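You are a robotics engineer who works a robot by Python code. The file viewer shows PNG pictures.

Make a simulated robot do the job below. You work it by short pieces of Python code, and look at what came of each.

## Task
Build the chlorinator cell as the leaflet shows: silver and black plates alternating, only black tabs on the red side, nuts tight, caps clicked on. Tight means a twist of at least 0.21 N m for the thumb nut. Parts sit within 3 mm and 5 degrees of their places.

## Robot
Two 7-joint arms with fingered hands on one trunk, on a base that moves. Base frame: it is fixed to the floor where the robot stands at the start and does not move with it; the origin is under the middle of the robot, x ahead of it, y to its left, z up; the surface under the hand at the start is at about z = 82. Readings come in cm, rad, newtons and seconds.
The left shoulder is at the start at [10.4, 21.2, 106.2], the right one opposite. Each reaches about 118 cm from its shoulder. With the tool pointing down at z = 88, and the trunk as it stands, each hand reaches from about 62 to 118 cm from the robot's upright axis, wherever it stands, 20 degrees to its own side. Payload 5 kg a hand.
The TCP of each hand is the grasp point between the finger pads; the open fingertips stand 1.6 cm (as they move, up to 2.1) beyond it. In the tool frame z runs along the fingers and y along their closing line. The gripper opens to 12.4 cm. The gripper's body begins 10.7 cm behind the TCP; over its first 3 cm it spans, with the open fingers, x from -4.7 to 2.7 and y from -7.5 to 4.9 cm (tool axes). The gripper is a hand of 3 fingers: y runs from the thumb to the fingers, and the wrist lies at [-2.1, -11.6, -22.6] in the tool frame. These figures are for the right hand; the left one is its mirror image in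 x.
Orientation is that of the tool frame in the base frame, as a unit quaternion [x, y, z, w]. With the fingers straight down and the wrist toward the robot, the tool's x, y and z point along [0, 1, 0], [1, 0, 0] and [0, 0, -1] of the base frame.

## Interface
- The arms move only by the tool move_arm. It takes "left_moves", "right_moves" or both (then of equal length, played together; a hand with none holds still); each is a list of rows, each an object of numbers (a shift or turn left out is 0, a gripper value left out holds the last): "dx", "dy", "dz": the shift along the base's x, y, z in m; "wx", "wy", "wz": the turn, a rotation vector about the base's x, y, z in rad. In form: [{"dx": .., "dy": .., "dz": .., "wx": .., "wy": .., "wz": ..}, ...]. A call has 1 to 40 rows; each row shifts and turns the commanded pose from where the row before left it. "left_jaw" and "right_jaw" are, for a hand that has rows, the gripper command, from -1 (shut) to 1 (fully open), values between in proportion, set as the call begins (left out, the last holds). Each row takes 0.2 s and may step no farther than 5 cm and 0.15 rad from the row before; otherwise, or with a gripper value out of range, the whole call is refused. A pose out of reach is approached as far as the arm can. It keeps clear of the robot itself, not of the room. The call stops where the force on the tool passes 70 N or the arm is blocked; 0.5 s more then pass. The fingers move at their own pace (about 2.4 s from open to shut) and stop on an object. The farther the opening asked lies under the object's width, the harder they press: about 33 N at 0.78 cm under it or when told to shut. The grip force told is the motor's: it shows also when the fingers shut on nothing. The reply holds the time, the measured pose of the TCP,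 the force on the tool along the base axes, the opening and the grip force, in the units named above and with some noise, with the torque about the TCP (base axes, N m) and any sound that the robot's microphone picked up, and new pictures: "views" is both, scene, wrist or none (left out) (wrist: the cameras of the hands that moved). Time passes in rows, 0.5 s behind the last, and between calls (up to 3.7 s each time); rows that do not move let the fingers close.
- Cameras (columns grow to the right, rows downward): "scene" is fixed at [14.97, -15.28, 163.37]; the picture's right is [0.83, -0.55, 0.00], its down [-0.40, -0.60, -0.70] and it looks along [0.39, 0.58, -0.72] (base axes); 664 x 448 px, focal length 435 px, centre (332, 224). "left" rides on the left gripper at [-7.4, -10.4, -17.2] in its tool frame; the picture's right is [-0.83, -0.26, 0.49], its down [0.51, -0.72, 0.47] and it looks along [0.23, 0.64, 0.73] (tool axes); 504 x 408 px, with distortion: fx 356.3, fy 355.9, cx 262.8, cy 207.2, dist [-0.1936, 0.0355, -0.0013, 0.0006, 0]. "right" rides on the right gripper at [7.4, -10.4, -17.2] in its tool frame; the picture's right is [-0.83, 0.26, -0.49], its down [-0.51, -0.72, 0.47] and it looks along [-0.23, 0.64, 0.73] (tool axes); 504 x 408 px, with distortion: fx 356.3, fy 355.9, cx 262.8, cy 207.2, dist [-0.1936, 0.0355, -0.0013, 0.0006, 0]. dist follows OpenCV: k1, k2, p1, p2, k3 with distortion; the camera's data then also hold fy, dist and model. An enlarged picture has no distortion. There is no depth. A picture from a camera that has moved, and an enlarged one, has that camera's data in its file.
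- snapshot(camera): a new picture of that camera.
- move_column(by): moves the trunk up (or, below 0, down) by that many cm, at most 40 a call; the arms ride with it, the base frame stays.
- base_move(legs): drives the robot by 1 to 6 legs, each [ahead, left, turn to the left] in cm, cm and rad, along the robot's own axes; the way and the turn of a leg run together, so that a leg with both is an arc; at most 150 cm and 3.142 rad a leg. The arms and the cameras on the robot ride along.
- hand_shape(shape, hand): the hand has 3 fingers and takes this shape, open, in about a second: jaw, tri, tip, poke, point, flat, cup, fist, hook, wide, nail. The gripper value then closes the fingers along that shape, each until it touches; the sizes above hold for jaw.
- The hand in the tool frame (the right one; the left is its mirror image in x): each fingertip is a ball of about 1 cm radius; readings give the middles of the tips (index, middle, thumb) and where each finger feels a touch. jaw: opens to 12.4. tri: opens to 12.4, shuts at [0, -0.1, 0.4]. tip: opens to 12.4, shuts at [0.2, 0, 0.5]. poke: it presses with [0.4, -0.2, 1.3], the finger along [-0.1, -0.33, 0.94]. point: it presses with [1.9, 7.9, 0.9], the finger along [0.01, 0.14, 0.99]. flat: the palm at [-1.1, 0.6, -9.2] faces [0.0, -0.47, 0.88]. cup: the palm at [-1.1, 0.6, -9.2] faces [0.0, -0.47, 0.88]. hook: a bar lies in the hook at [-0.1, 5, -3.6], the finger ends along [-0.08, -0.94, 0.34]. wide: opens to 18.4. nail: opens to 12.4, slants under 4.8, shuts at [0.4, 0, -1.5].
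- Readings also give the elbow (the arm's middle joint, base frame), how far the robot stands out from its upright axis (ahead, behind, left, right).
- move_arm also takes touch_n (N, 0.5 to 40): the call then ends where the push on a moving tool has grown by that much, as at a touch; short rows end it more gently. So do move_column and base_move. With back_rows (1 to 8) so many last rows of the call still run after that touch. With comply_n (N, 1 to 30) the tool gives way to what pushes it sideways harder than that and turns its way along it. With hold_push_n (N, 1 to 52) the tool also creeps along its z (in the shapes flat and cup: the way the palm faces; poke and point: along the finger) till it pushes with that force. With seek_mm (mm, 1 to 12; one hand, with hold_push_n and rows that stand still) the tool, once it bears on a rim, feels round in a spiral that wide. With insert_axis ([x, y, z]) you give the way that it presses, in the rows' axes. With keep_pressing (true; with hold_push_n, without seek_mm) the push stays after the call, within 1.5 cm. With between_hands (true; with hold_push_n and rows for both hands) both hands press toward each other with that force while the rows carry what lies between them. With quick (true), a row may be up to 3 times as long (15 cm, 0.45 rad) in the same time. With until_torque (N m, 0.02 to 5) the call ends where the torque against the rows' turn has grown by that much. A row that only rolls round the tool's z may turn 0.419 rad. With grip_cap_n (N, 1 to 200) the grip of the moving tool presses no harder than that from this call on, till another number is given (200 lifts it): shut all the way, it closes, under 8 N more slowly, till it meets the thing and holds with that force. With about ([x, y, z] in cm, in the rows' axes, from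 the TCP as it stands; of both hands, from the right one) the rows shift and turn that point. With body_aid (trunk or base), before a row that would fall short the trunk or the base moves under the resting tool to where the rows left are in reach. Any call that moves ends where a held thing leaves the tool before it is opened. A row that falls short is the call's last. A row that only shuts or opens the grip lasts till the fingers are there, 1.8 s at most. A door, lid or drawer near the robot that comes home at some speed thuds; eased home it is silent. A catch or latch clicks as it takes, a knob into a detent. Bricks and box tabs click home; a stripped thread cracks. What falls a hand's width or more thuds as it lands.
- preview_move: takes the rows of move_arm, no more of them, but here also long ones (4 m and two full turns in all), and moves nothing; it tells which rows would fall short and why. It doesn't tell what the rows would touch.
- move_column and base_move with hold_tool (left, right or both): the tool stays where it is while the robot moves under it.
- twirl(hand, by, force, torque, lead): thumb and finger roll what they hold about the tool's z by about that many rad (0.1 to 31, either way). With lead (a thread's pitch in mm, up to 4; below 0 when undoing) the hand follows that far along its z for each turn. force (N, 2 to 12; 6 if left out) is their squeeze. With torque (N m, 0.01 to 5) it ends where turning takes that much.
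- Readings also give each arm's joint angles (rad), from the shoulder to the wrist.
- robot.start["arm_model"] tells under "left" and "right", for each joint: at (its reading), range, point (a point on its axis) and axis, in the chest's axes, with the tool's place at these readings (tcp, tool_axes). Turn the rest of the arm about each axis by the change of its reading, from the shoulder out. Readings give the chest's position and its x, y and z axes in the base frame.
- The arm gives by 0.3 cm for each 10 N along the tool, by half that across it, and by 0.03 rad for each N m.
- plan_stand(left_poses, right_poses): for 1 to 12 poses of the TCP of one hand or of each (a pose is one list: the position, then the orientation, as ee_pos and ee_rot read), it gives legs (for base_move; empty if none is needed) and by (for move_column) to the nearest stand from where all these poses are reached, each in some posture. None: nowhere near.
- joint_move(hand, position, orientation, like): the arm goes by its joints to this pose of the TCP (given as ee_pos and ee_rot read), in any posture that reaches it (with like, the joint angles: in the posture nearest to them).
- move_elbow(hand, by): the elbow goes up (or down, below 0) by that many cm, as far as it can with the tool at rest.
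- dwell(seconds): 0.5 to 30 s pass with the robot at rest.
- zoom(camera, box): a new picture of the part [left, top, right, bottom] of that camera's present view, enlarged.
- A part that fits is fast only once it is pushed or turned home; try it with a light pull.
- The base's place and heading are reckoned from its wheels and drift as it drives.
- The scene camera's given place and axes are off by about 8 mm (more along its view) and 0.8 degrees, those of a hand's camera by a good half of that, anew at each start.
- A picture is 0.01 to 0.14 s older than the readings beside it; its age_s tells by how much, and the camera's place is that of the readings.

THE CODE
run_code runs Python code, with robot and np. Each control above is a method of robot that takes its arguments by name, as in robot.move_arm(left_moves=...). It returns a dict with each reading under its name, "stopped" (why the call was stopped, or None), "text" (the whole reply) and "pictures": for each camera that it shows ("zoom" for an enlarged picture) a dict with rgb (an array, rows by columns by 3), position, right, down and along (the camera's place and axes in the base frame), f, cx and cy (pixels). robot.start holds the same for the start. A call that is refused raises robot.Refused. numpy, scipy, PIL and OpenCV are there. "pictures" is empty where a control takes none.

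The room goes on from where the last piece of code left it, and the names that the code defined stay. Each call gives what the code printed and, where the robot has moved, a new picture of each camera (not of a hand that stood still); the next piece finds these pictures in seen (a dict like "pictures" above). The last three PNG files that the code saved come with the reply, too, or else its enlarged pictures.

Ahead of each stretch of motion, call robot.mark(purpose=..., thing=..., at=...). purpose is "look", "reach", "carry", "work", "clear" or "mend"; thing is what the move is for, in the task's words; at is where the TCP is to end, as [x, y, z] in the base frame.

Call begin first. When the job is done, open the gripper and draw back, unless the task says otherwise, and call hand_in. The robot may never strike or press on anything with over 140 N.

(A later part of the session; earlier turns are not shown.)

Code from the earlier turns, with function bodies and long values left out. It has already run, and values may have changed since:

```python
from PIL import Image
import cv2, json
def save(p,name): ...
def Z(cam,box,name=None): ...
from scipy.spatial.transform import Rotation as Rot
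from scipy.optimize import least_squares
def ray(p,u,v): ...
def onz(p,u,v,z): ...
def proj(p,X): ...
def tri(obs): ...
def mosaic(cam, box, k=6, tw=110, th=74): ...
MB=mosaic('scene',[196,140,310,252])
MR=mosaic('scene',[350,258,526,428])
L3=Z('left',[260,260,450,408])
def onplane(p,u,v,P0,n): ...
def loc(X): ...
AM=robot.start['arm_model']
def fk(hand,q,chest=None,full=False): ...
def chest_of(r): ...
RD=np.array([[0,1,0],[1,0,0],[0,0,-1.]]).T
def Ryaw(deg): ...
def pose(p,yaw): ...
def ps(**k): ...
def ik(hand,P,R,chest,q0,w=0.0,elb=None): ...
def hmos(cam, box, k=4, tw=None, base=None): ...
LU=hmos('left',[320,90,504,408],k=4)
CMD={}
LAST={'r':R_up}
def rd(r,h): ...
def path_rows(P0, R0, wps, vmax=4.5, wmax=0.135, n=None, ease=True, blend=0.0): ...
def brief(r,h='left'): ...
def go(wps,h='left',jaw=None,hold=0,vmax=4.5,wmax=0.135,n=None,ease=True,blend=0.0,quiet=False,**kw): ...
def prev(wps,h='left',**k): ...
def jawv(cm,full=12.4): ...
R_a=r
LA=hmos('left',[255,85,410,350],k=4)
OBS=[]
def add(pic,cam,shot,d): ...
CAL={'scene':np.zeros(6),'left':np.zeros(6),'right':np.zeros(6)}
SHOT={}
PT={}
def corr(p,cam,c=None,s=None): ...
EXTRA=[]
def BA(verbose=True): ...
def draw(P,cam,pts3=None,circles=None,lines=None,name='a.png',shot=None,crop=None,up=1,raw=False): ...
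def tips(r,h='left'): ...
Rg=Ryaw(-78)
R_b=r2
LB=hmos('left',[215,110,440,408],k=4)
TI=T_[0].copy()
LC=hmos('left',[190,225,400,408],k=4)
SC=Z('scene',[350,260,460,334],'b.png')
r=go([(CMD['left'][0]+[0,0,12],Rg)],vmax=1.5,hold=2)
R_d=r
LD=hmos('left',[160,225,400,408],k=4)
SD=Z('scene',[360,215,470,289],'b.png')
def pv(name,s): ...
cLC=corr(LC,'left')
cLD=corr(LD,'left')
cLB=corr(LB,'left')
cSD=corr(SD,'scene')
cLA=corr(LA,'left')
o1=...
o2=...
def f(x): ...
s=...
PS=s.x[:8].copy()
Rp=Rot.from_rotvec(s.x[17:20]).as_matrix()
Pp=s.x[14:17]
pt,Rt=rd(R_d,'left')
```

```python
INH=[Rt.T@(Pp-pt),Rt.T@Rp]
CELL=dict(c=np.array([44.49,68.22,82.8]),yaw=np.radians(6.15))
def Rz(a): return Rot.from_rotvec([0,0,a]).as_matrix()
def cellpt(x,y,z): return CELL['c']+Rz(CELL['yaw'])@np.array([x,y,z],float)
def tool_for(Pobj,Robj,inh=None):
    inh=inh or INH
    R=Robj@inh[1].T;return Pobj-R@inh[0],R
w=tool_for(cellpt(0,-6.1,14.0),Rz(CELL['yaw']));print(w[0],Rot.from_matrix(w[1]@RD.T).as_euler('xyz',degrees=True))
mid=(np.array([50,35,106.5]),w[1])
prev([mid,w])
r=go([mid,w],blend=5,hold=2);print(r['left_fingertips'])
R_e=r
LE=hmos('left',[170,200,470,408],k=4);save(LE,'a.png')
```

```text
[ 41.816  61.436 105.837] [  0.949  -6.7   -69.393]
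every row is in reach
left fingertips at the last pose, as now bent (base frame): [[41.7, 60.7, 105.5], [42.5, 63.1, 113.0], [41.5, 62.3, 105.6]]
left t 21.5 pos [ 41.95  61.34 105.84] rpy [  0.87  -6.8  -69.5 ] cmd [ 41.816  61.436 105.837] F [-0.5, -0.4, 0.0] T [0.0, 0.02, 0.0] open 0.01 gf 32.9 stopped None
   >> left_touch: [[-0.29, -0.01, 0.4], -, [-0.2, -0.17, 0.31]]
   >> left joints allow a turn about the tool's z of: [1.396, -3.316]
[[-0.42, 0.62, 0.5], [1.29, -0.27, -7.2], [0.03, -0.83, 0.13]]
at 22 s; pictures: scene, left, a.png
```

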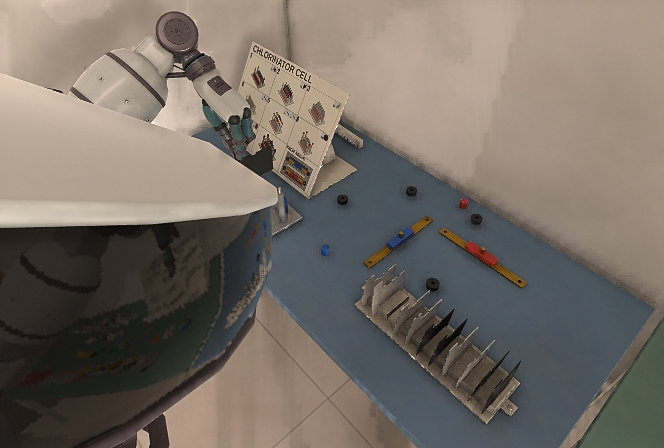

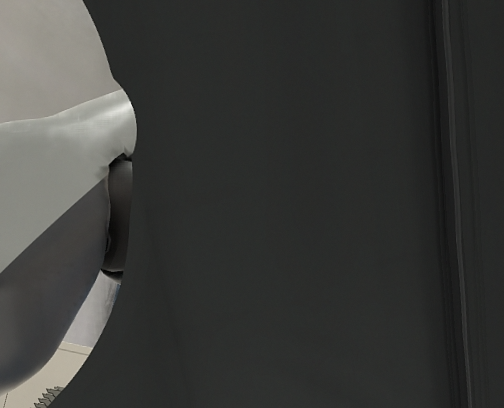

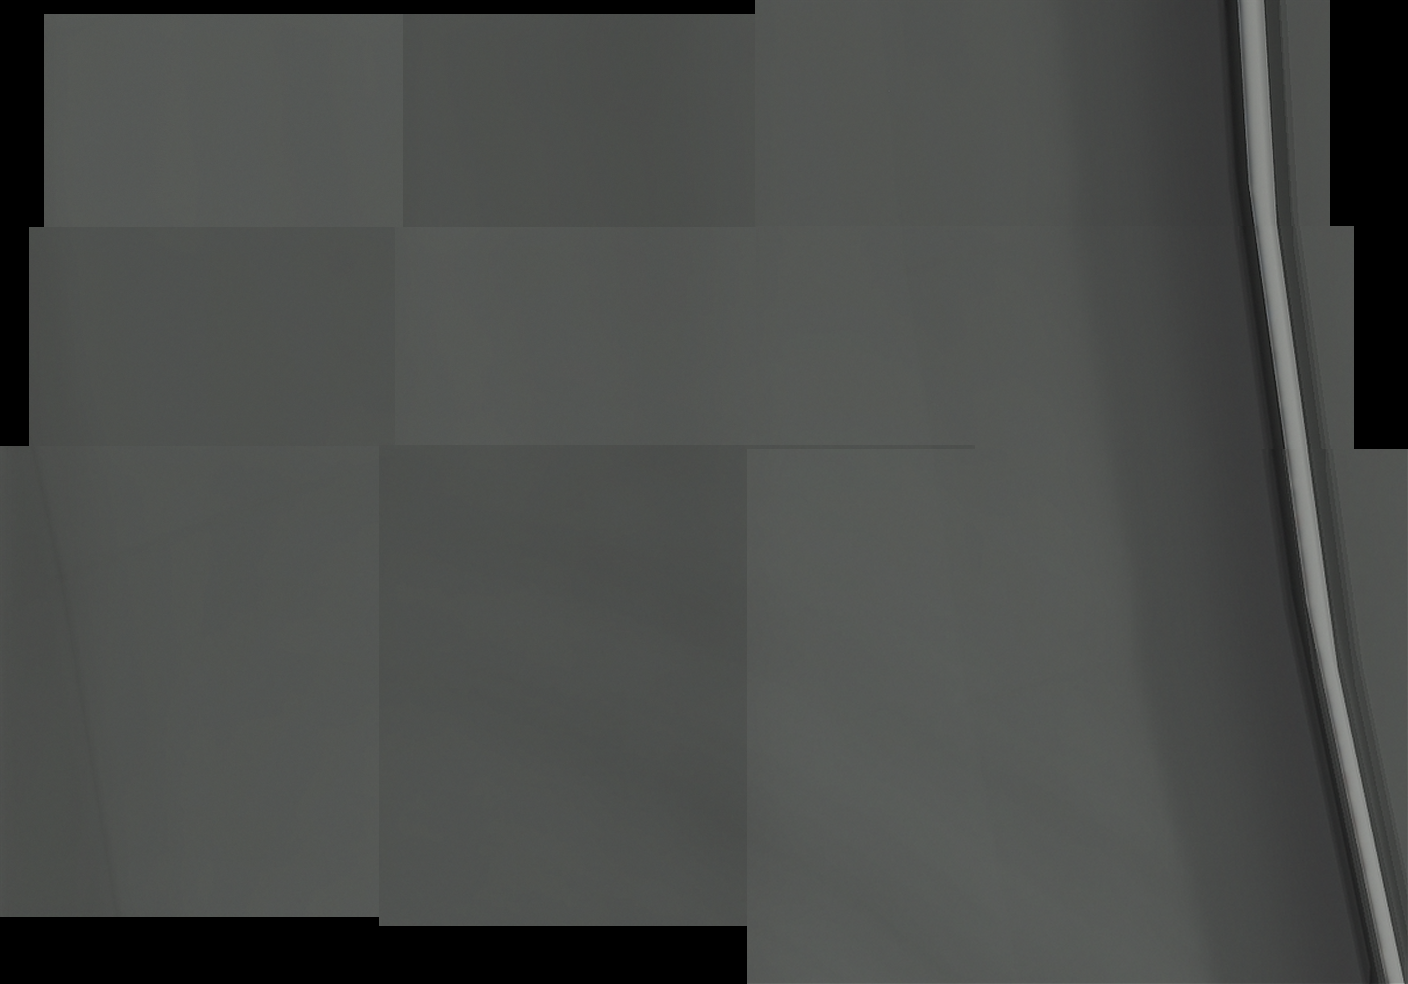

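```python
print(R_e['text'])
SE=Z('scene',[110,0,290,200],'a.png')
def camclear(q,chest,h='left'):
    p,R,pts,ax=fk(h,q,chest,True)
    c=p+R@np.array([-7.4,-10.4,-17.2])
    a=pts[4];d=-ax[4];w=pts[5]
    # distance from forearm axis of the camera and of points along sight line
    out=[]
    for s in (0,0.25,0.5):
        x=c+(p+R@np.array([0,0,8])-c)*s
        v=x-w;out.append((round(float(v@d),1),round(float(np.linalg.norm(v-(v@d)*d)),1)))
    return out
for nm,rr_ in [('start',robot.start),('a',R_a),('b',R_b),('d',R_d),('e',R_e)]:
    print(nm,rr_['left_joint angles'],camclear(np.array(rr_['left_joint angles']),chest_of(rr_)))
def swivel(h,P,R,chest,q0,steps=np.arange(-1.5,1.51,0.15)):
    rng=np.array(AM[h]['range']);res=[]
    for sgn in (1,-1):
        q=np.array(q0,float)
        for it in range(14):
            p,r,pts,ax=fk(h,q,chest,True)
            J=np.array([np.concatenate([np.cross(ax[i],p-pts[i]),30*ax[i]]) for i in range(7)]).T
            n=np.linalg.svd(J)[2][-1]
            if it==0: n0=n*sgn*np.sign(n[2])
            n=n*np.sign(n@n0);n0=n
            q=q+0.2*n
            for _ in range(4):
                p,r,pts,ax=fk(h,q,chest,True)
                J=np.array([np.concatenate([np.cross(ax[i],p-pts[i]),30*ax[i]]) for i in range(7)]).T
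                q=q+np.linalg.pinv(J)@np.concatenate([P-p,30*Rot.from_matrix(R@r.T).as_rotvec()])
            mg=np.minimum(q-rng[:,0],rng[:,1]-q).min()
            res.append((sgn*(it+1),q.copy(),pts[3],mg))
            if mg<0: break
    return sorted(res,key=lambda a:a[0])
for k,q,el,mg in swivel('left',*rd(R_e,'left'),chest_of(R_e),R_e['left_joint angles']): print(k,q.round(2),el.round(0),round(mg,2),camclear(q,chest_of(R_e)))
```

```text
t: 21.5
left_ee_pos: [41.95, 61.34, 105.84]
left_ee_rot: [0.982, 0.178, 0.018, 0.057]
left_contact_force: [-0.5, -0.4, 0.0]
left_mean force: [-0.59, 0.48, -0.6]
left_torque: [0.0, 0.02, 0.0]
left_opening: 0.01
left_finger_force: 32.9
left_shape: tip
left_fingertips: [[-0.42, 0.62, 0.5], [1.29, -0.27, -7.2], [0.03, -0.83, 0.13]]
left_touch: [[-0.29, -0.01, 0.4], -, [-0.2, -0.17, 0.31]]
left_joint angles: [-0.021, 1.035, 0.801, 1.77, 1.881, -1.77, -1.173]
left_elbow: [-0.58, 63.43, 109.58]
right_ee_pos: [60.13, -26.12, 132.0]
right_ee_rot: [0.708, 0.707, -0.001, -0.001]
right_contact_force: [0.3, -0.3, -0.9]
right_mean force: [-0.52, -0.35, 0.25]
right_torque: [-0.01, 0.0, 0.03]
right_opening: 12.36
right_finger_force: 0.1
right_shape: jaw
right_fingertips: [[0.93, 7.1, 0.41], [-1.63, 7.15, 0.46], [-0.03, -7.27, 0.21]]
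right_joint angles: [2.066, 1.127, -1.176, 2.155, 1.372, -1.637, 0.981]
right_elbow: [27.95, -62.65, 136.46]
left joints allow a turn about the tool's z of: [1.396, -3.316]
trunk travel left (down, up): [-50.0, 6.3]
robot x, y, heading: [-0.19, 0.18, -0.001]
stands out: [69.7, 26.0, 83.9, 71.7]
chest position: [3.16, 0.14, 131.9]
chest axes: [[0.9426, -0.0001, -0.334], [0.0001, 1.0, 0.0], [0.334, 0.0, 0.9426]]
start [0.464, 1.337, 1.192, 2.032, 1.581, -1.946, 0.262] [(-1.6, 10.9), (-6.0, 13.2), (-10.4, 17.0)]
a [0.728, 1.164, -0.103, 2.239, 1.63, -1.426, -0.274] [(-4.0, 10.2), (-4.2, 13.8), (-4.4, 19.4)]
b [0.761, 0.906, -0.44, 2.152, 1.428, -1.395, -0.55] [(-5.9, 9.2), (-5.3, 13.5), (-4.6, 19.4)]
d [0.88, 0.909, -0.407, 2.183, 1.513, -1.487, -0.464] [(-5.9, 9.3), (-6.0, 13.1), (-6.2, 18.9)]
e [-0.021, 1.035, 0.801, 1.77, 1.881, -1.77, -1.173] [(-10.5, 3.4), (-10.7, 9.7), (-11.0, 16.6)]
-3 [ 0.35  0.81  0.79  1.78  1.66 -2.1  -1.1 ] [  8.  58. 100.] -0.1 [(-10.7, 2.4), (-13.3, 5.6), (-15.9, 11.9)]
-2 [ 0.23  0.89  0.78  1.78  1.74 -1.99 -1.11] [  5.  60. 103.] 0.02 [(-10.7, 2.3), (-12.6, 7.1), (-14.4, 13.7)]
-1 [ 0.11  0.96  0.78  1.78  1.81 -1.88 -1.14] [  2.  62. 106.] 0.13 [(-10.7, 2.7), (-11.7, 8.5), (-12.8, 15.3)]
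1 [-0.16  1.1   0.84  1.78  1.95 -1.68 -1.2 ] [ -2.  65. 113.] 0.33 [(-10.2, 4.1), (-9.8, 10.6), (-9.4, 17.5)]
2 [-0.31  1.15  0.9   1.78  2.02 -1.6  -1.24] [ -3.  66. 116.] 0.41 [(-9.9, 4.8), (-8.9, 11.4), (-7.9, 18.3)]
3 [-0.46  1.19  0.98  1.78  2.07 -1.53 -1.27] [ -4.  67. 119.] 0.48 [(-9.6, 5.4), (-8.0, 12.0), (-6.5, 18.8)]
4 [-0.61  1.23  1.07  1.78  2.13 -1.47 -1.31] [ -5.  67. 122.] 0.54 [(-9.2, 5.9), (-7.2, 12.5), (-5.3, 19.2)]
5 [-0.77  1.25  1.16  1.78  2.18 -1.42 -1.34] [ -5.  68. 125.] 0.39 [(-8.9, 6.4), (-6.5, 12.9), (-4.2, 19.5)]
6 [-0.92  1.27  1.26  1.78  2.22 -1.38 -1.37] [ -5.  68. 127.] 0.23 [(-8.6, 6.8), (-5.9, 13.2), (-3.2, 19.7)]
7 [-1.08  1.28  1.37  1.78  2.27 -1.34 -1.41] [ -5.  68. 129.] 0.08 [(-8.4, 7.1), (-5.3, 13.4), (-2.3, 19.8)]
8 [-1.23  1.29  1.48  1.78  2.31 -1.3  -1.44] [ -5.  68. 131.] -0.08 [(-8.1, 7.5), (-4.8, 13.6), (-1.4, 19.9)]
at 22 s; pictures: a.png
```

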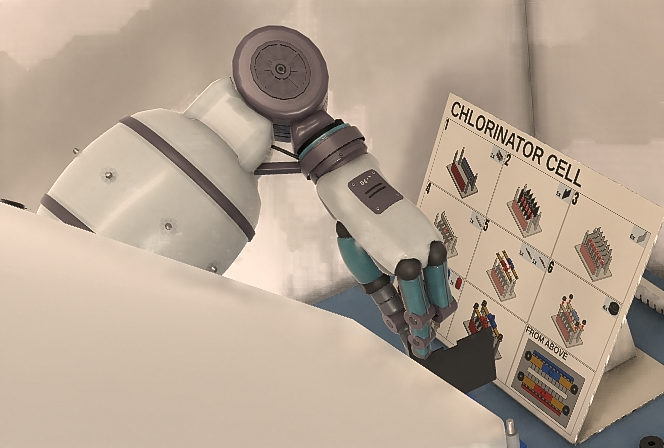

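```python
chE=chest_of(R_e);qE=np.array(R_e['left_joint angles'])
for y in (-6.1,6.1):
  for lean in (0,20,-20):
    P,R=tool_for(cellpt(0,y,5.7),Rz(CELL['yaw']))
    R=Rot.from_rotvec(Rz(CELL['yaw'])@np.array([0,-np.radians(lean),0])).as_matrix()@R
    q,e,el,mg=ik('left',P,R,chE,qE);print('y',y,'lean',lean,e)
    for k,q,el,mg in swivel('left',P,R,chE,q)[::2]:
        if mg>0.05: print('  ',k,q.round(2),el.round(0),round(mg,2),camclear(q,chE)[0])
```

```text
y -6.1 lean 0 3.2600857441021565e-05
   -3 [ 0.05  0.9   0.73  1.74  1.73 -1.8  -1.26] [ -0.  60. 104.] 0.21 (-10.6, 2.8)
   -1 [-0.2   1.05  0.74  1.74  1.9  -1.58 -1.32] [ -4.  64. 111.] 0.42 (-9.9, 4.9)
   2 [-0.62  1.22  0.91  1.74  2.11 -1.35 -1.43] [ -5.  67. 122.] 0.53 (-8.4, 7.1)
   4 [-0.93  1.28  1.09  1.74  2.23 -1.24 -1.5 ] [ -5.  68. 126.] 0.23 (-7.6, 8.0)
y -6.1 lean 20 2.6528393661777876e-05
   -4 [ 0.17  0.62  0.92  1.85  1.59 -1.87 -1.49] [ 1. 52. 94.] 0.14 (-10.7, 2.5)
   -2 [-0.06  0.76  0.88  1.85  1.75 -1.63 -1.52] [ -6.  56. 100.] 0.38 (-9.9, 4.8)
   1 [-0.44  0.96  0.91  1.85  1.99 -1.3  -1.62] [-11.  62. 112.] 0.66 (-7.8, 7.8)
   3 [-0.71  1.07  0.99  1.85  2.16 -1.14 -1.72] [-12.  65. 119.] 0.44 (-6.2, 9.1)
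   5 [-1.    1.14  1.13  1.85  2.32 -1.01 -1.83] [-11.  66. 126.] 0.15 (-4.7, 9.9)
y -6.1 lean -20 4.184190285444958e-05
   -3 [ 0.11  1.1   0.47  1.59  1.86 -1.84 -1.09] [  4.  65. 111.] 0.17 (-10.5, 3.3)
   -1 [-0.13  1.27  0.48  1.59  2.04 -1.65 -1.16] [  2.  68. 119.] 0.35 (-10.0, 4.5)
   2 [-0.57  1.42  0.73  1.59  2.2  -1.5  -1.26] [  3.  69. 126.] 0.51 (-9.4, 5.7)
   4 [-0.87  1.45  0.98  1.59  2.26 -1.45 -1.3 ] [  3.  69. 128.] 0.28 (-9.1, 6.1)
y 6.1 lean 0 4.6875901563417374e-05
   -3 [ 0.07  1.02  0.74  1.42  1.76 -1.87 -1.5 ] [  1.  63. 108.] 0.14 (-10.7, 2.5)
   -1 [-0.19  1.15  0.75  1.42  1.95 -1.69 -1.55] [ -1.  66. 115.] 0.32 (-10.1, 4.4)
   2 [-0.64  1.29  0.92  1.42  2.19 -1.49 -1.66] [ -2.  68. 124.] 0.51 (-8.9, 6.5)
   4 [-0.95  1.34  1.1   1.42  2.31 -1.42 -1.72] [ -2.  69. 128.] 0.2 (-8.2, 7.3)
y 6.1 lean 20 4.172389712086952e-05
   -3 [ 0.08  0.83  0.94  1.53  1.71 -1.82 -1.7 ] [ -1.  59. 102.] 0.18 (-10.1, 4.3)
   -1 [-0.17  0.95  0.92  1.53  1.9  -1.62 -1.75] [ -6.  62. 108.] 0.39 (-9.2, 6.0)
   2 [-0.58  1.1   0.97  1.53  2.19 -1.37 -1.88] [ -9.  65. 118.] 0.57 (-7.2, 8.3)
   4 [-0.87  1.18  1.08  1.53  2.37 -1.25 -1.98] [ -9.  67. 124.] 0.28 (-5.9, 9.3)
y 6.1 lean -20 5.647526026331998e-05
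   -3 [ 0.17  1.23  0.39  1.25  1.89 -1.91 -1.36] [  6.  67. 116.] 0.09 (-10.9, 1.4)
   -1 [-0.06  1.38  0.37  1.25  2.1  -1.75 -1.43] [  5.  69. 123.] 0.25 (-10.5, 3.3)
   2 [-0.51  1.49  0.63  1.25  2.27 -1.64 -1.51] [  6.  69. 128.] 0.37 (-10.0, 4.6)
   4 [-0.81  1.51  0.88  1.25  2.31 -1.62 -1.53] [  6.  69. 129.] 0.34 (-9.8, 4.9)
at 22 s; pictures: none, as the robot has not moved
```

```python
w=tool_for(cellpt(0,-6.1,6.2),Rz(CELL['yaw']))
r=go([w],vmax=2.5);print(r['left_elbow'])
r=robot.move_elbow(hand='left',by=123-r['left_elbow'][2]);LAST['r']=r;brief(r);print(r['left_elbow'],r['left_joint angles'],camclear(np.array(r['left_joint angles']),chest_of(r)),r['left_fingertips'])
R_f=r
LE=hmos('left',[170,200,440,408],k=4);save(LE,'a.png')
```

```text
left t 23.4 pos [41.76 61.43 98.05] rpy [  0.88  -6.69 -69.28] cmd [41.816 61.436 98.037] F [-0.3, -0.2, -0.7] T [0.04, 0.01, 0.03] open 0.01 gf 33.0 stopped None
   >> left_touch: [[-0.25, 0.01, 0.38], -, [-0.2, -0.21, 0.36]]
   >> left joints allow a turn about the tool's z of: [1.92, -2.618]
[-1.91, 61.83, 106.72]
left t 25.9 pos [41.77 61.48 98.09] rpy [  0.88  -6.69 -69.39] cmd [41.816 61.436 98.037] F [1.5, 0.2, -0.6] T [0.03, 0.01, 0.01] open 0.01 gf 33.2 stopped None
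   >> left_touch: [[-0.17, 0.03, 0.36], -, [-0.21, -0.26, 0.26]]
[-4.86, 67.41, 123.56] [-0.752, 1.25, 1.007, 1.747, 2.164, -1.314, -1.449] [(-8.2, 7.4), (-4.9, 13.6), (-1.7, 19.8)] [[-0.42, 0.62, 0.5], [1.29, -0.27, -7.2], [0.03, -0.83, 0.13]]
at 26 s; pictures: scene, left, a.png
```

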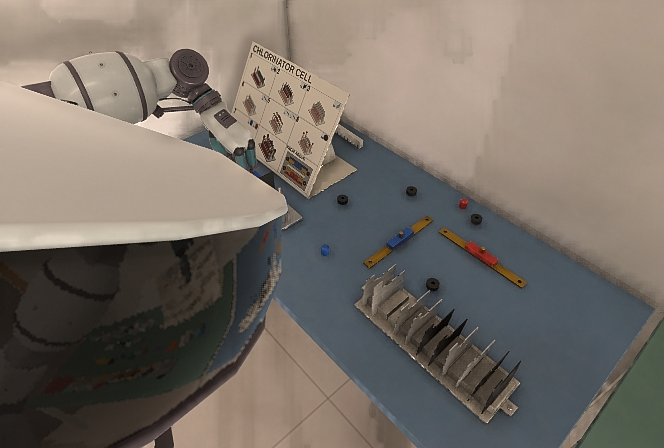

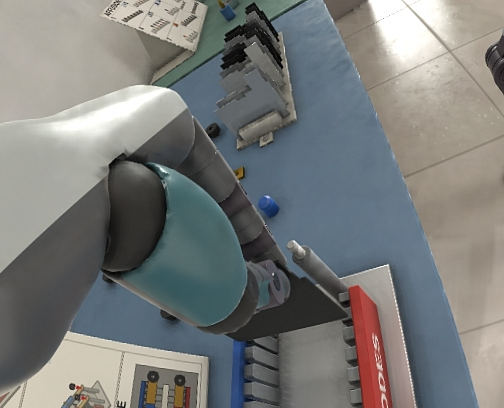

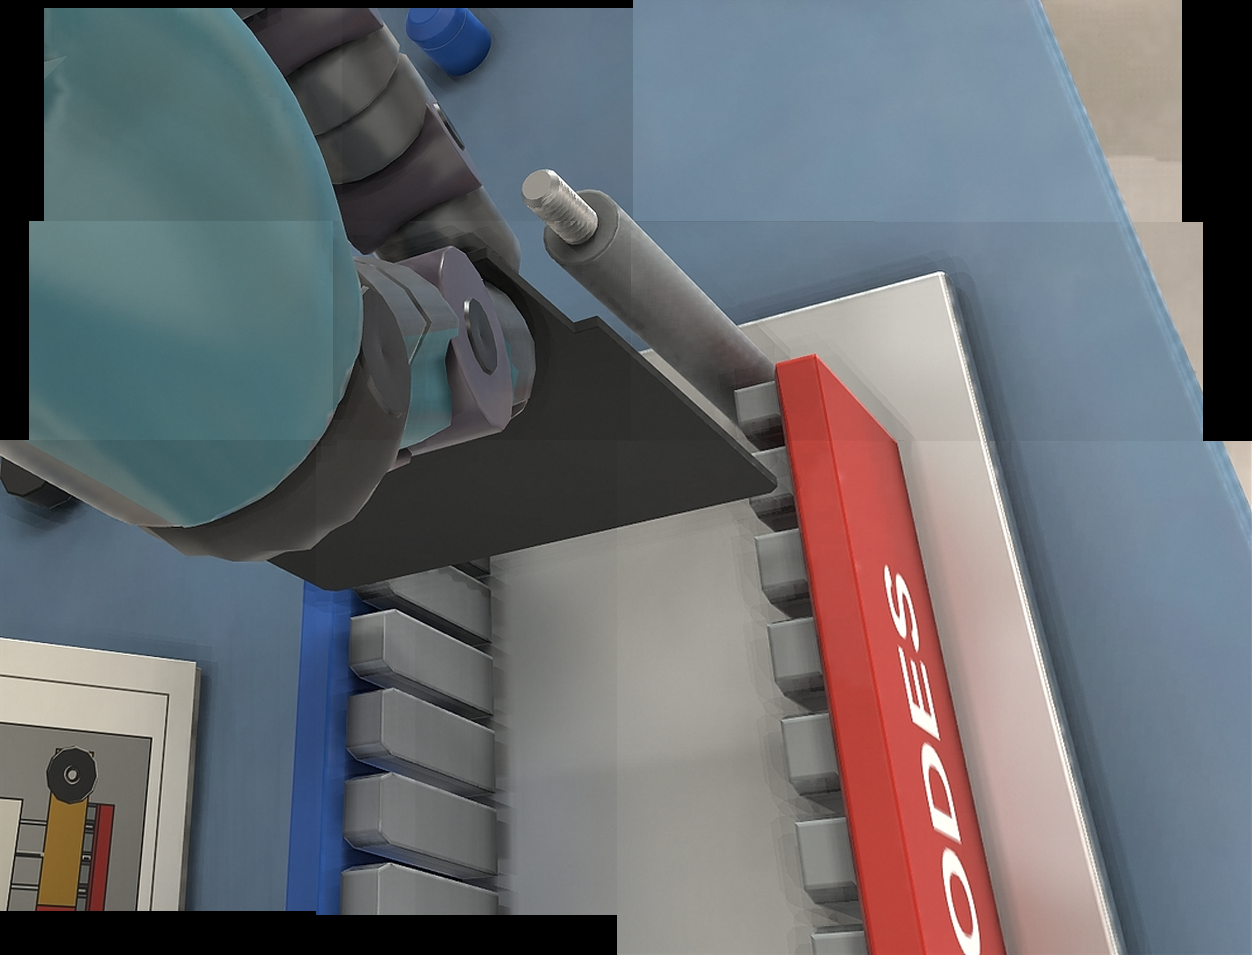

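```python
LE1=hmos('left',[320,275,404,408],k=6);save(LE1,'a.png')
LE2=hmos('left',[215,300,299,408],k=6);save(LE2,'b.png')
Image.fromarray(MB['rgb'][130:580,60:600]).resize((1080,900),Image.BICUBIC).save('c.png')
```

```text
at 26 s; pictures: a.png, b.png, c.png
```

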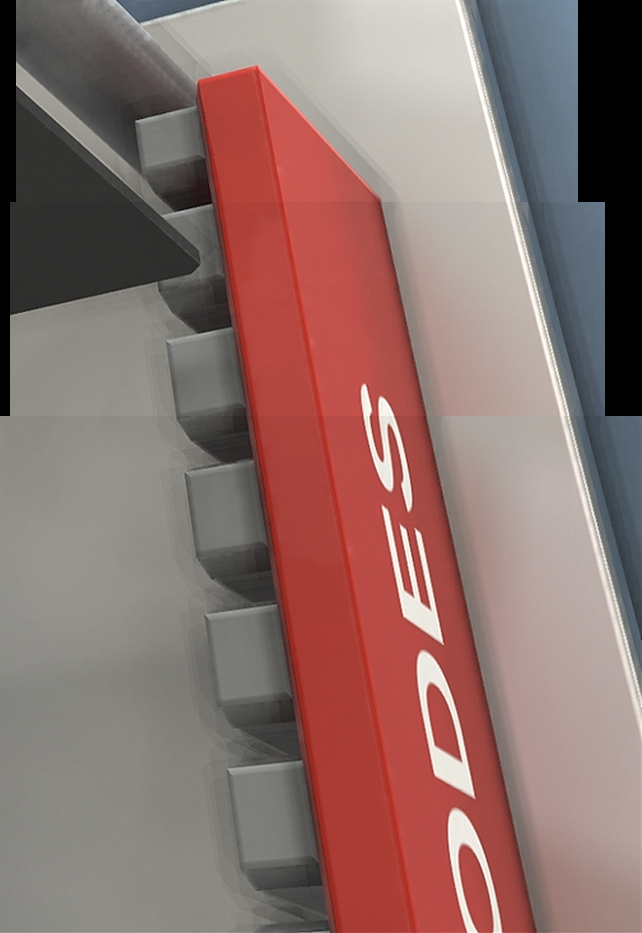

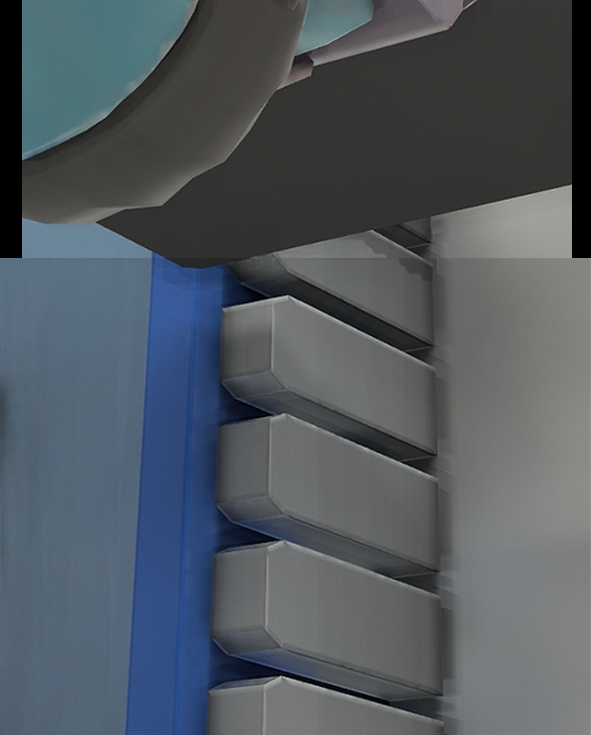

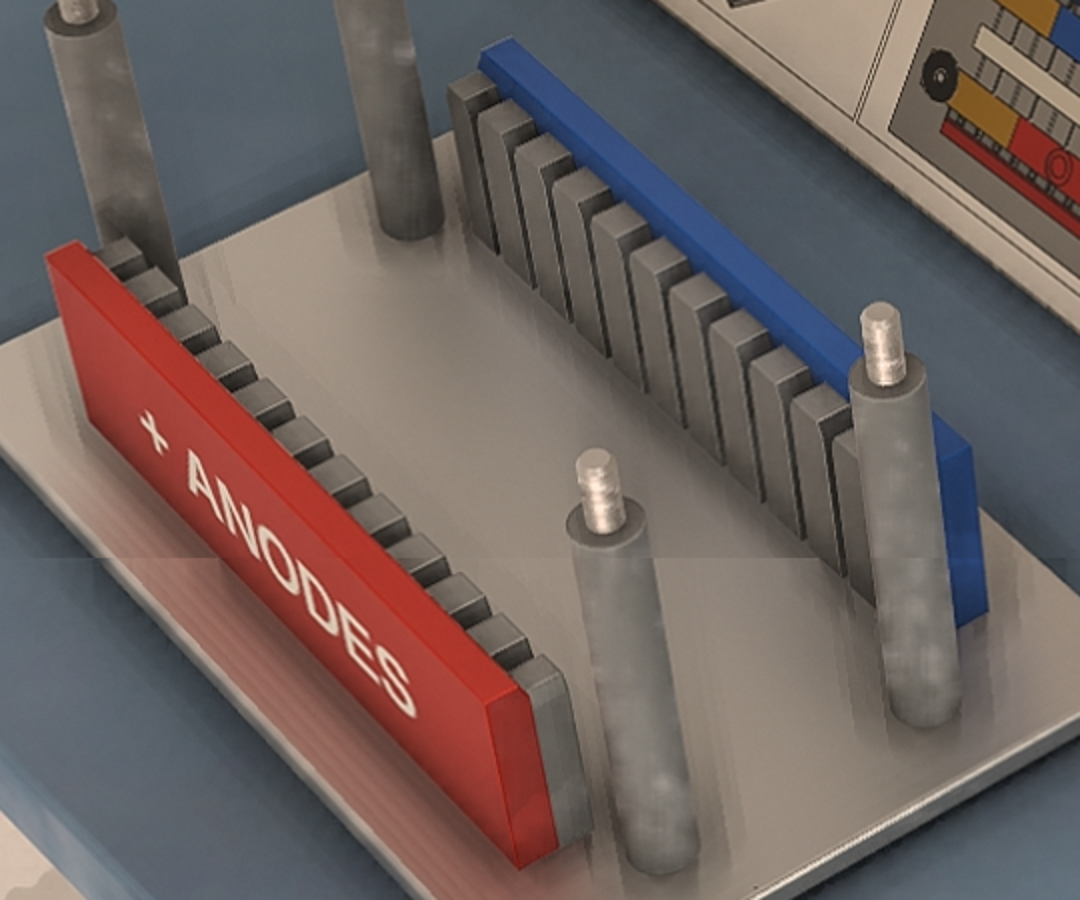

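```python
CN=['bx','by','xo','xi','hw','L','xr','hr','wt','wb','hc','p','px','py','hs','ht']
CS=dict(zip(CN,[7.85,13,6,5.2,5,9.1,4.3,4.6,.48,.65,4.1,1.54,3.33,10.58,9.6,11.5]))
def cv(k,S):
    t=k[0];sx=k[1]
    if t=='base': return [sx*S['bx'],k[2]*S['by'],0]
    if t=='wall': return [sx*S[k[3]],k[2]*S['L'],S['hw']*k[4]]
    if t=='rib': # side, j, sy, level
        w,h={'t':(S['wt'],S['hr']),'c':(S['wb'],S['hc']),'b':(S['wb'],0)}[k[4]]
        return [sx*S['xr'],(k[2]-5.5)*S['p']+k[3]*w,h]
    if t=='post': return [sx*S['px'],k[2]*S['py'],S[k[3]]]
m2=lambda u,v:((u+.5)/2-.5+60,(v+.5)/2-.5+130)
cE=corr(LE2,'left');print([ (j,proj(cE,cellpt(*cv(('rib',1,j,1,'t'),CS)))[0].round()) for j in range(1,5)])
A_=2
CO=[(LE1,'left','le',{('wall',-1,-1,'xo',1):(258,67),('wall',-1,-1,'xi',1):(199,81),('wall',-1,-1,'xo',0):(381,200),('rib',-1,0,1,'t'):(142,169),
 ('rib',-1,2,-1,'t'):(167,342),('rib',-1,2,1,'t'):(175,408),('rib',-1,3,-1,'t'):(186,473),('rib',-1,3,1,'t'):(197,549),('rib',-1,4,-1,'t'):(206,615),('rib',-1,4,1,'t'):(220,700),('rib',-1,5,-1,'t'):(228,769),('rib',-1,5,1,'t'):(243,863)}),
(LE2,'left','le',{('rib',1,A_,-1,'t'):(272,297),('rib',1,A_,1,'t'):(271,371),('rib',1,A_,-1,'c'):(289,296),('rib',1,A_,1,'c'):(288,392),('rib',1,A_,1,'b'):(436,458),
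 ('rib',1,A_+1,-1,'t'):(270,417),('rib',1,A_+1,1,'t'):(268,496),('rib',1,A_+1,1,'c'):(285,515),('rib',1,A_+1,1,'b'):(439,571),('rib',1,A_+2,-1,'t'):(268,545),('rib',1,A_+2,1,'t'):(265,630),('rib',1,A_+2,1,'c'):(282,647),('rib',1,A_+2,1,'b'):(442,695),('rib',1,A_+3,-1,'t'):(265,681)}),
(LE,'left','le',{('base',-1,-1):(944,272),('post',-1,-1,'ht'):(539,186),('post',-1,-1,'hs'):(581,226)}),
(LU,'left','lu',{('base',1,-1):(369,1007),('base',-1,-1):(621,1358),('post',1,-1,'ht'):(339,1075),('post',-1,-1,'ht'):(453,1245)}),
(L3,'left','left0',{('base',1,-1):(264,39),('base',-1,-1):(454,311),('post',1,-1,'ht'):(211,68),('post',-1,-1,'ht'):(299,204)}),
(MB,'scene','scene',{('wall',-1,-1,'xo',1):m2(487,703),('wall',-1,1,'xo',1):m2(47,256),('wall',-1,-1,'xi',1):m2(526,689),('wall',-1,1,'xi',1):m2(79,241),('wall',-1,-1,'xo',0):m2(520,868),
 ('wall',1,-1,'xo',1):m2(972,446),('wall',1,1,'xo',1):m2(513,38),('wall',1,1,'xi',1):m2(482,51),('wall',1,-1,'xo',0):m2(988,609),
 **{('rib',1,11-i,-1,'t'):m2(*uv) for i,uv in enumerate([(464,98),(502,134),(540,168),(578,204),(617,240),(657,275),(697,311),(738,346),(779,384),(820,421)])},
 ('post',-1,-1,'ht'):(358,360),('post',-1,-1,'hs'):(363,391),('post',1,-1,'ht'):(500,287),('post',1,-1,'hs'):(504,318),('post',1,1,'ht'):(229,48),('post',1,1,'hs'):(234,77),('post',-1,1,'ht'):(93,108),('post',-1,1,'hs'):(100,137),
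 ('base',-1,1):(30,317),('base',-1,-1):(334,640),('base',1,-1):(638,465)})]
def fitcell():
    shots=sorted({o[2] for o in CO});
    def f(x):
        S=dict(zip(CN,x[4:4+len(CN)]));e=[];sh=x[4+len(CN):].reshape(-1,6)
        for pic,cam,s,d in CO:
            X=np.array([cv(k,S) for k in d])@Rz(x[3]).T+x[:3]
            e.append((proj(corr(pic,cam,s=SHOT.get(s,np.zeros(6))+sh[shots.index(s)]),X)-np.array(list(d.values()))).ravel())
        e.append((sh/np.array([.07,.07,.07,.0015,.0015,.0015])).ravel())
        return np.concatenate(e)
    s=least_squares(f,np.concatenate([CELL['c'],[CELL['yaw']],[CS[k] for k in CN],np.zeros(6*len(shots))]),loss='soft_l1',f_scale=1.5,x_scale='jac')
    x=s.x;CELL['c']=x[:3];CELL['yaw']=x[3];CS.update(zip(CN,x[4:]))
    print(x[:3],np.degrees(x[3]),{k:round(float(v),3) for k,v in CS.items()},np.sqrt((s.fun**2).mean()))
    sh=dict(zip(shots,x[4+len(CN):].reshape(-1,6)));print(sh)
    i=0
    for pic,cam,s_,d in CO:
        for k in d:
            if np.linalg.norm(s.fun[i:i+2])>2.5: print(s_,k,s.fun[i:i+2])
            i+=2
    return sh
sh=fitcell()
```

```text
[(1, array([277., 258.])), (2, array([275., 370.])), (3, array([272., 490.])), (4, array([270., 618.]))]
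[44.611 68.341 82.799] 6.048454360754034 {'bx': 7.901, 'by': 12.874, 'xo': 6.104, 'xi': 5.288, 'hw': 4.978, 'L': 9.152, 'xr': 4.218, 'hr': 4.586, 'wt': 0.464, 'wb': 0.651, 'hc': 4.153, 'p': 1.597, 'px': 3.403, 'py': 10.577, 'hs': 9.53, 'ht': 11.153} 1.3027074454940175
{'le': array([ 0.027, -0.064, -0.043, -0.001,  0.001, -0.001]), 'left0': array([-0.032,  0.029,  0.021,  0.   ,  0.   ,  0.   ]), 'lu': array([ 0.004,  0.031,  0.065,  0.   ,  0.   , -0.   ]), 'scene': array([ 0.001, -0.004, -0.038, -0.001,  0.   ,  0.001])}
le ('rib', -1, 2, 1, 't') [3.014 7.453]
le ('rib', -1, 3, 1, 't') [0.609 3.741]
le ('rib', 1, 2, -1, 't') [0.337 2.637]
le ('rib', 1, 2, 1, 't') [-0.181 -2.993]
le ('rib', 1, 3, 1, 't') [ 0.06  -3.745]
le ('rib', 1, 4, 1, 't') [ 0.101 -4.47 ]
le ('rib', 1, 5, -1, 't') [-1.204  3.33 ]
le ('base', -1, -1) [-2.936 -0.187]
lu ('post', 1, -1, 'ht') [-2.727 -1.841]
scene ('wall', -1, -1, 'xi', 1) [-2.412 -0.679]
scene ('base', -1, -1) [-2.16  -3.217]
scene ('base', 1, -1) [-0.349 -2.992]
at 26 s; pictures: none, as the robot has not moved
```

```python
def loc_edges(P,cam,segs,shot=None,srch=10,step=0.25,sig=None):
    # segs: list of (A,B) in base frame; returns measured samples: (seg index, t, pixel, normal, strength)
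    q=corr(P,cam,s=shot);im=cv2.GaussianBlur(P['rgb'].astype(np.float32),(0,0),0.8);out=[]
    offs=np.arange(-srch-2,srch+2.01,0.5)
    for i,(A,B) in enumerate(segs):
        n=max(2,int(np.linalg.norm(B-A)/step));ts=(np.arange(n)+.5)/n
        a,b=proj(q,[A,B]);tg=(b-a)/np.linalg.norm(b-a);nm=np.array([-tg[1],tg[0]])
        for t in ts:
            c=proj(q,A+(B-A)*t)[0]
            g=c[None,None]+offs[:,None,None]*nm+np.arange(-3,4)[None,:,None]*tg
            if g.min()<1 or g[...,0].max()>im.shape[1]-2 or g[...,1].max()>im.shape[0]-2: continue
            pr=cv2.remap(im,g[...,0].astype(np.float32),g[...,1].astype(np.float32),cv2.INTER_LINEAR).mean(1)
            if pr.sum(1).min()<3: continue
            d=np.linalg.norm(pr[4:]-pr[:-4],axis=1);o=offs[2:-2]
            sc=d*np.exp(-0.5*(o/(sig or srch*0.8))**2);j=int(np.argmax(sc))
            while 0<j<len(d)-1 and max(d[j-1],d[j+1])>d[j]: j+=1 if d[j+1]>d[j-1] else -1
            if j<=0 or j>=len(d)-1 or d[j]<5: continue
            dd=(d[j-1]-d[j+1])/(2*(d[j-1]-2*d[j]+d[j+1])-1e-9)
            out.append((i,t,c+nm*(o[j]+0.5*dd),nm,d[j]))
    return out
def plate_segs(s,far=1.2):
    W,Hs,Ht,t,ta,tb,ch,nw=s;h=t/2
    return [(np.array(a,float),np.array(b,float)) for a,b in [((-W/2+.4,h,0),(W/2-.4,h,0)),((-W/2,-h,.4),(-W/2,-h,Hs-.15)),((W/2,h,.35),(W/2,h,far)),((-W/2+ta,-h,Hs+.7),(-W/2+ta,-h,Ht-.9)),((-W/2+.05,-h,Hs),(-W/2+ta-.1,-h,Hs))]]
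def plate_outline(s,y):
    W,Hs,Ht,t,ta,tb,ch,nw=s
    return np.array([(x,y,z) for x,z in [(-W/2+ch,0),(W/2-ch,0),(W/2,ch),(W/2,Hs),(nw,Hs),(nw,Hs-.45),(-nw,Hs-.45),(-nw,Hs),(-W/2+tb,Hs),(-W/2+tb,Ht),(-W/2+ta,Ht),(-W/2+ta,Hs),(-W/2,Hs),(-W/2,ch),(-W/2+ch,0)]])
# ---- joint adjustment
PI={'p1new':np.array([55.98,23.25,82.4,-.055,0,.145]),'p1old':np.array([55.72,23.26,82.5,.048,0,.138]),'hd':np.array([55.9,20.43,94.72,.112,.043,-.041])}
PO=[(LC,'left','lc','p1new',o1[0][1]),(LD,'left','ld','p1new',o1[1][1]),(LB,'left','lb','p1old',o1[2][1]),(LA,'left','la','p1old',o1[3][1]),(MR,'scene','scene','p1old',o1[4][1]),(LD,'left','ld','hd',o2[0][1]),(SD,'scene','scene','hd',o2[1][1])]
add(LC,'left','lc',dict(rk_nl=(879,780),p0a=(532,591),p0b=(355,657)))
add(LD,'left','ld',dict(nutD=(392,623),p0a=(933,674),p0b=(812,714),p4a=(709,89),p4b=(621,133)))
add(SD,'scene','scene',dict(bh_near=(62.5,285.5),rh_l=(515,102.5),nutD=(441,411)))
add(LE,'left','le',dict(bcap=(436,17)) if False else {})
pd_,Rd_=rd(R_d,'left')
def JBA(verbose=True,tipsig=0.25,pinchsig=0.05):
    cnt={}
    for o in OBS: cnt.setdefault(o[0],set()).add(o[3])
    names=[k for k in cnt if len(cnt[k])>=2];ob=[o for o in OBS if o[0] in names]
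    shots=sorted(({o[3] for o in ob}|{o[2] for o in CO}|{o[2] for o in PO})-{'scene'});cams=['scene','left','right']
    blocks={**{('c',c):CAL[c] for c in cams},**{('s',s):SHOT.get(s,np.zeros(6)) for s in shots},
      **{('x',k):PT.get(k,tri([(corr(o[1],o[2]),o[4],o[5]) for o in ob if o[0]==k])[0]) for k in names},
      ('cell',0):np.r_[CELL['c'],CELL['yaw']],('cs',0):np.array([CS[k] for k in CN]),('ps',0):PS,**{('p',k):v for k,v in PI.items()}}
    idx={};i=0
    for k,v in blocks.items(): idx[k]=slice(i,i+len(v));i+=len(v)
    x0=np.concatenate(list(blocks.values()));groups={}
    for o in ob: groups.setdefault(id(o[1]),[]).append(o)
    lab=[]
    def f(x,L=None):
        g_=lambda *k:x[idx[k]];e=[]
        cam_=lambda pic,cam,s:corr(pic,cam,g_('c',cam),None if s=='scene' else g_('s',s))
        for g in groups.values():
            o=g[0];e.append((proj(cam_(o[1],o[2],o[3]),[g_('x',a[0]) for a in g])-np.array([[a[4],a[5]] for a in g])).ravel())
            if L is not None: L+=[(a[0],a[3]) for a in g]
        S=dict(zip(CN,g_('cs',0)));c=g_('cell',0)
        for pic,cam,s,d in CO:
            e.append((proj(cam_(pic,cam,s),np.array([cv(k,S) for k in d])@Rz(c[3]).T+c[:3])-np.array(list(d.values()))).ravel()/(1.5 if s!='scene' else 1))
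            if L is not None: L+=[(k,s) for k in d]
        for pic,cam,s,inst,d in PO:
            y=g_('p',inst);R=Rot.from_rotvec(y[3:]).as_matrix()
            e.append((proj(cam_(pic,cam,s),np.array([pv(k,g_('ps',0)) for k in d])@R.T+y[:3])-np.array(list(d.values()))).ravel()/1.3)
            if L is not None: L+=[(inst+k,s) for k in d]
        e.append(g_('c','scene')/np.array([.6,.6,1.2,.012,.012,.012]))
        for c_ in cams[1:]: e.append(g_('c',c_)/np.array([.5,.5,.7,.007,.007,.007]))
        for s in shots: e.append(g_('s',s)/np.array([.06,.06,.06,.0013,.0013,.0013]))
        D={k:g_('x',k) for k in names}
        e.append(EXTRA[0](D));e.append((D['tipI']-TI)/tipsig)
        y=g_('p','hd');R=Rot.from_rotvec(y[3:]).as_matrix()
        e.append([(R.T@(pd_+g_('s','ld')[:3]+Rd_@np.array([-0.22,-0.105,0.35])-y[:3]))[1]/pinchsig])
        e.append([(g_('p','p1new')[2]-D['rk_nl'][2])/.05,(g_('p','p1old')[2]-D['rk_nl'][2])/.05])
        return np.concatenate(e)
    s=least_squares(f,x0,loss='soft_l1',f_scale=1.5,x_scale='jac',max_nfev=25);x=s.x
    sd=np.sqrt(np.diag(np.linalg.pinv(s.jac.T@s.jac)))
    for k,sl in idx.items():
        v=x[sl].copy()
        if k[0]=='c': CAL[k[1]]=v
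        elif k[0]=='s': SHOT[k[1]]=v
        elif k[0]=='x': PT[k[1]]=v
        elif k[0]=='p': PI[k[1]]=v
        elif k[0]=='cell': CELL['c']=v[:3];CELL['yaw']=v[3]
        elif k[0]=='cs': CS.update(zip(CN,v))
        elif k[0]=='ps': PS[:]=v
    L=[];e=f(x,L);res=e[:2*len(L)].reshape(-1,2);print('rms',np.sqrt((res**2).mean()),'cost',s.cost,'tail',e[-6:])
    for l,r_ in zip(L,res):
        if np.linalg.norm(r_)>3.5: print('  big',l,r_)
    for c in cams: print(c,CAL[c][:3],CAL[c][3:]*1000,'sd',sd[idx[('c',c)]][:3])
    if verbose:
        for sh in shots: print(sh,SHOT[sh][:3],SHOT[sh][3:]*1000)
        print('cell',CELL['c'],np.degrees(CELL['yaw']),{k:round(float(v),2) for k,v in CS.items()});print('plate',PS,PI)
JBA(pinchsig=5);JBA()
```

```text
rms 0.7218599854527941 cost 135.85436215033192 tail [ 0.269  0.017 -0.595 -0.058  0.47   0.772]
  big (('rib', -1, 2, 1, 't'), 'le') [2.053 4.942]
  big ('hdsn_F', 'ld') [4.449 0.816]
scene [ 0.355 -0.617 -0.034] [-3.706  1.003  2.811] sd [0.16  0.207 0.244]
left [-0.375  0.608  0.619] [-4.589  1.203  6.686] sd [0.142 0.133 0.18 ]
right [ 0.223 -0.279 -0.469] [-4.885 -4.453 -1.792] sd [0.211 0.24  0.208]
la [ 0.005  0.086 -0.046] [ 0.132 -0.497  0.734]
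lb [0.027 0.036 0.027] [-1.452 -0.886  0.771]
lc [ 0.011 -0.096 -0.035] [ 0.175  0.441 -1.106]
ld [-0.057 -0.007  0.023] [ 0.496  0.031 -0.073]
le [ 0.004 -0.019  0.03 ] [-0.546 -0.049 -0.359]
left0 [-0.046 -0.001 -0.021] [-0.144  0.959  0.365]
lu [ 0.035 -0.004  0.016] [-0.259  0.559 -0.51 ]
right0 [-0.005 -0.029 -0.   ] [-0.569  0.05  -0.071]
ru [0.007 0.029 0.006] [0.596 0.163 0.105]
cell [44.663 68.334 82.793] 6.070490206329993 {'bx': 7.89, 'by': 12.9, 'xo': 6.1, 'xi': 5.28, 'hw': 4.99, 'L': 9.15, 'xr': 4.22, 'hr': 4.6, 'wt': 0.46, 'wb': 0.65, 'hc': 4.16, 'p': 1.6, 'px': 3.4, 'py': 10.57, 'hs': 9.55, 'ht': 11.18}
plate [9.983 6.954 9.505 0.172 0.383 2.746 0.195 0.788] {'p1new': array([55.867, 23.145, 82.42 , -0.057, -0.003,  0.143]), 'p1old': array([55.817, 23.191, 82.435,  0.045,  0.006,  0.141]), 'hd': array([55.913, 20.377, 94.652,  0.112,  0.039, -0.04 ])}
rms 0.7216998869827805 cost 139.4082815295706 tail [ 0.216 -0.646 -1.164 -1.738  0.521  0.764]
  big (('rib', -1, 2, 1, 't'), 'le') [2.044 4.988]
  big ('hdsn_F', 'ld') [4.453 0.72 ]
scene [ 0.39  -0.446 -0.055] [-3.783  1.794  4.623] sd [0.165 0.216 0.261]
left [-0.334  0.552  0.791] [-3.788  2.968  7.785] sd [0.156 0.149 0.194]
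right [ 0.303 -0.168 -0.327] [-6.558 -3.839 -0.876] sd [0.221 0.242 0.221]
la [-0.002  0.092 -0.038] [ 0.102 -0.601  0.695]
lb [0.034 0.035 0.027] [-1.613 -0.976  0.817]
lc [ 0.014 -0.096 -0.04 ] [ 0.062  0.364 -1.101]
ld [-0.047  0.007  0.036] [-0.076 -0.045 -0.201]
le [0.044 0.016 0.028] [-0.267 -0.468 -0.067]
left0 [-0.092 -0.031 -0.027] [-0.553  1.515  0.249]
lu [ 0.013 -0.015  0.017] [-0.541  1.102 -0.57 ]
right0 [-0.01  -0.031 -0.001] [-0.614  0.162 -0.092]
ru [0.012 0.029 0.006] [0.638 0.068 0.075]
cell [44.736 68.206 82.658] 5.959378582414801 {'bx': 7.89, 'by': 12.9, 'xo': 6.1, 'xi': 5.28, 'hw': 5.0, 'L': 9.16, 'xr': 4.22, 'hr': 4.61, 'wt': 0.46, 'wb': 0.65, 'hc': 4.17, 'p': 1.6, 'px': 3.4, 'py': 10.58, 'hs': 9.56, 'ht': 11.19}
plate [9.993 6.951 9.501 0.172 0.385 2.749 0.194 0.789] {'p1new': array([55.854, 22.982, 82.275, -0.056, -0.002,  0.141]), 'p1old': array([55.807, 23.027, 82.287,  0.046,  0.007,  0.139]), 'hd': array([55.911, 20.207, 94.5  ,  0.113,  0.04 , -0.042])}
at 26 s; pictures: none, as the robot has not moved
```

```python
PS[:]=[10.0,6.96,9.5,0.17,0.39,2.76,0.2,0.79]
PIN=np.array([-0.22,-0.105,0.35])
def fit_plate(P,r,inh0,shot=None,pin=0.04,name=None,h='left',verbose=True,srchs=(22,10,5,4)):
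    pt,Rt=rd(r,h);segs=plate_segs(PS);q=corr(P,'left');x=np.zeros(6)
    c0=inh0[1].T@(PIN-inh0[0])
    def pose_(x):
        R=Rot.from_rotvec(x[3:]).as_matrix()@inh0[1];return PIN+x[:3]-R@c0,R
    for srch in srchs:
        o,R=pose_(x);W=lambda X,o=o,R=R:pt+Rt@(o+R@X)
        M=loc_edges(P,'left',[(W(a),W(b)) for a,b in segs],srch=srch,step=0.15)
        X=np.array([segs[i][0]+(segs[i][1]-segs[i][0])*t for i,t,*_ in M]);U=np.array([m[2] for m in M]);N=np.array([m[3] for m in M])
        def f(x):
            o,R=pose_(x);e=((proj(q,(X@R.T+o)@Rt.T+pt)-U)*N).sum(1)
            return np.concatenate([e,[3*(R.T@(PIN-o))[1]/pin],x[:3]/0.15,x[3:]/0.1])
        s=least_squares(f,x,loss='cauchy',f_scale=max(1.0,srch/4));x=s.x
    o,R=pose_(x);e=s.fun[:len(M)];I=np.array([m[0] for m in M])
    if verbose:
        print('inliers',[(int((abs(e[I==i])<1.5).sum()),int((I==i).sum())) for i in range(len(segs))],'rms',np.sqrt(np.mean(e[abs(e)<2]**2)).round(2))
        print('in hand',o,'eul',Rot.from_matrix(np.diag([1,-1,-1])@R).as_euler('xyz',degrees=True),'pinch in plate',R.T@(PIN-o))
    return [o,R]
def cell_lines(ribs=range(12)):
    S=CS;L=[]
    for sx in (-1,1):
        L.append([cellpt(sx*S[a],b*S['L'],S['hw']) for a,b in [('xo',-1),('xo',1),('xi',1),('xi',-1),('xo',-1)]])
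        for j in ribs:
            y=(j-5.5)*S['p'];L.append([cellpt(sx*S['xi'],y-S['wt'],S['hr']),cellpt(sx*S['xr'],y-S['wt'],S['hr']),cellpt(sx*S['xr'],y+S['wt'],S['hr']),cellpt(sx*S['xi'],y+S['wt'],S['hr'])])
        for sy in (-1,1):
            for rad,hh in ((.35,'ht'),(.85,'hs')): L.append([cellpt(sx*S['px']+rad*np.cos(t),sy*S['py']+rad*np.sin(t),S[hh]) for t in np.linspace(0,6.284,20)])
    L.append([cellpt(a*S['bx'],b*S['by'],0) for a,b in [(-1,-1),(1,-1),(1,1),(-1,1),(-1,-1)]])
    return [(l,(0,255,0)) for l in L]
def show_plate(P,r,inh,cell=True,name='a.png',shot=None,**k):
    pt,Rt=rd(r,'left');L=[(plate_outline(PS,y)@inh[1].T+inh[0])@Rt.T+pt for y in (PS[3]/2,-PS[3]/2)]
    im=draw(P,'left',lines=[(L[0],(255,255,0)),(L[1],(255,120,0))],name=None)
    Q=dict(P);Q['rgb']=im
    draw(Q,'left',lines=cell_lines() if cell else [],name=name,shot=shot,**k)
def plate_in_cell(r,inh):
    pt,Rt=rd(r,'left');P=pt+Rt@inh[0];R=Rt@inh[1];C=Rz(CELL['yaw'])
    print('plate in cell',C.T@(P-CELL['c']),Rot.from_matrix(C.T@R).as_euler('xyz',degrees=True))
y=PI['hd'];print('stereo',Rd_.T@(y[:3]-pd_-SHOT['ld'][:3]),Rot.from_matrix(np.diag([1,-1,-1])@Rd_.T@Rot.from_rotvec(y[3:]).as_matrix()).as_euler('xyz',degrees=True))
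a_=fit_plate(LD,R_d,INH)
INH=fit_plate(LE,R_f,a_);plate_in_cell(R_f,INH)
b_=fit_plate(LE,R_f,a_,pin=5);plate_in_cell(R_f,b_)
show_plate(LE,R_f,INH,crop=(250,150,1050,900),up=1.5,shot='le')
```

```text
stereo [ 3.219 -0.32   9.347] [  6.308   2.424 -14.442]
inliers [(57, 60), (42, 42), (5, 5), (6, 6), (2, 2)] rms 0.15
in hand [ 3.227 -0.334  9.416] eul [  6.838   2.547 -14.279] pinch in plate [-3.683 -0.003  8.976]
inliers [(60, 61), (42, 42), (5, 5), (6, 6), (2, 2)] rms 0.2
in hand [ 2.964 -0.442  9.316] eul [  7.688   3.484 -14.141] pinch in plate [-3.545  0.078  8.836]
plate in cell [-0.48  -6.215  6.174] [1.419 0.982 0.316]
inliers [(60, 61), (42, 42), (5, 5), (6, 6), (2, 2)] rms 0.21
in hand [ 2.969 -0.436  9.334] eul [  7.71    3.488 -14.13 ] pinch in plate [-3.553  0.089  8.852]
plate in cell [-0.473 -6.222  6.157] [1.441 0.987 0.326]
at 26 s; pictures: a.png
```

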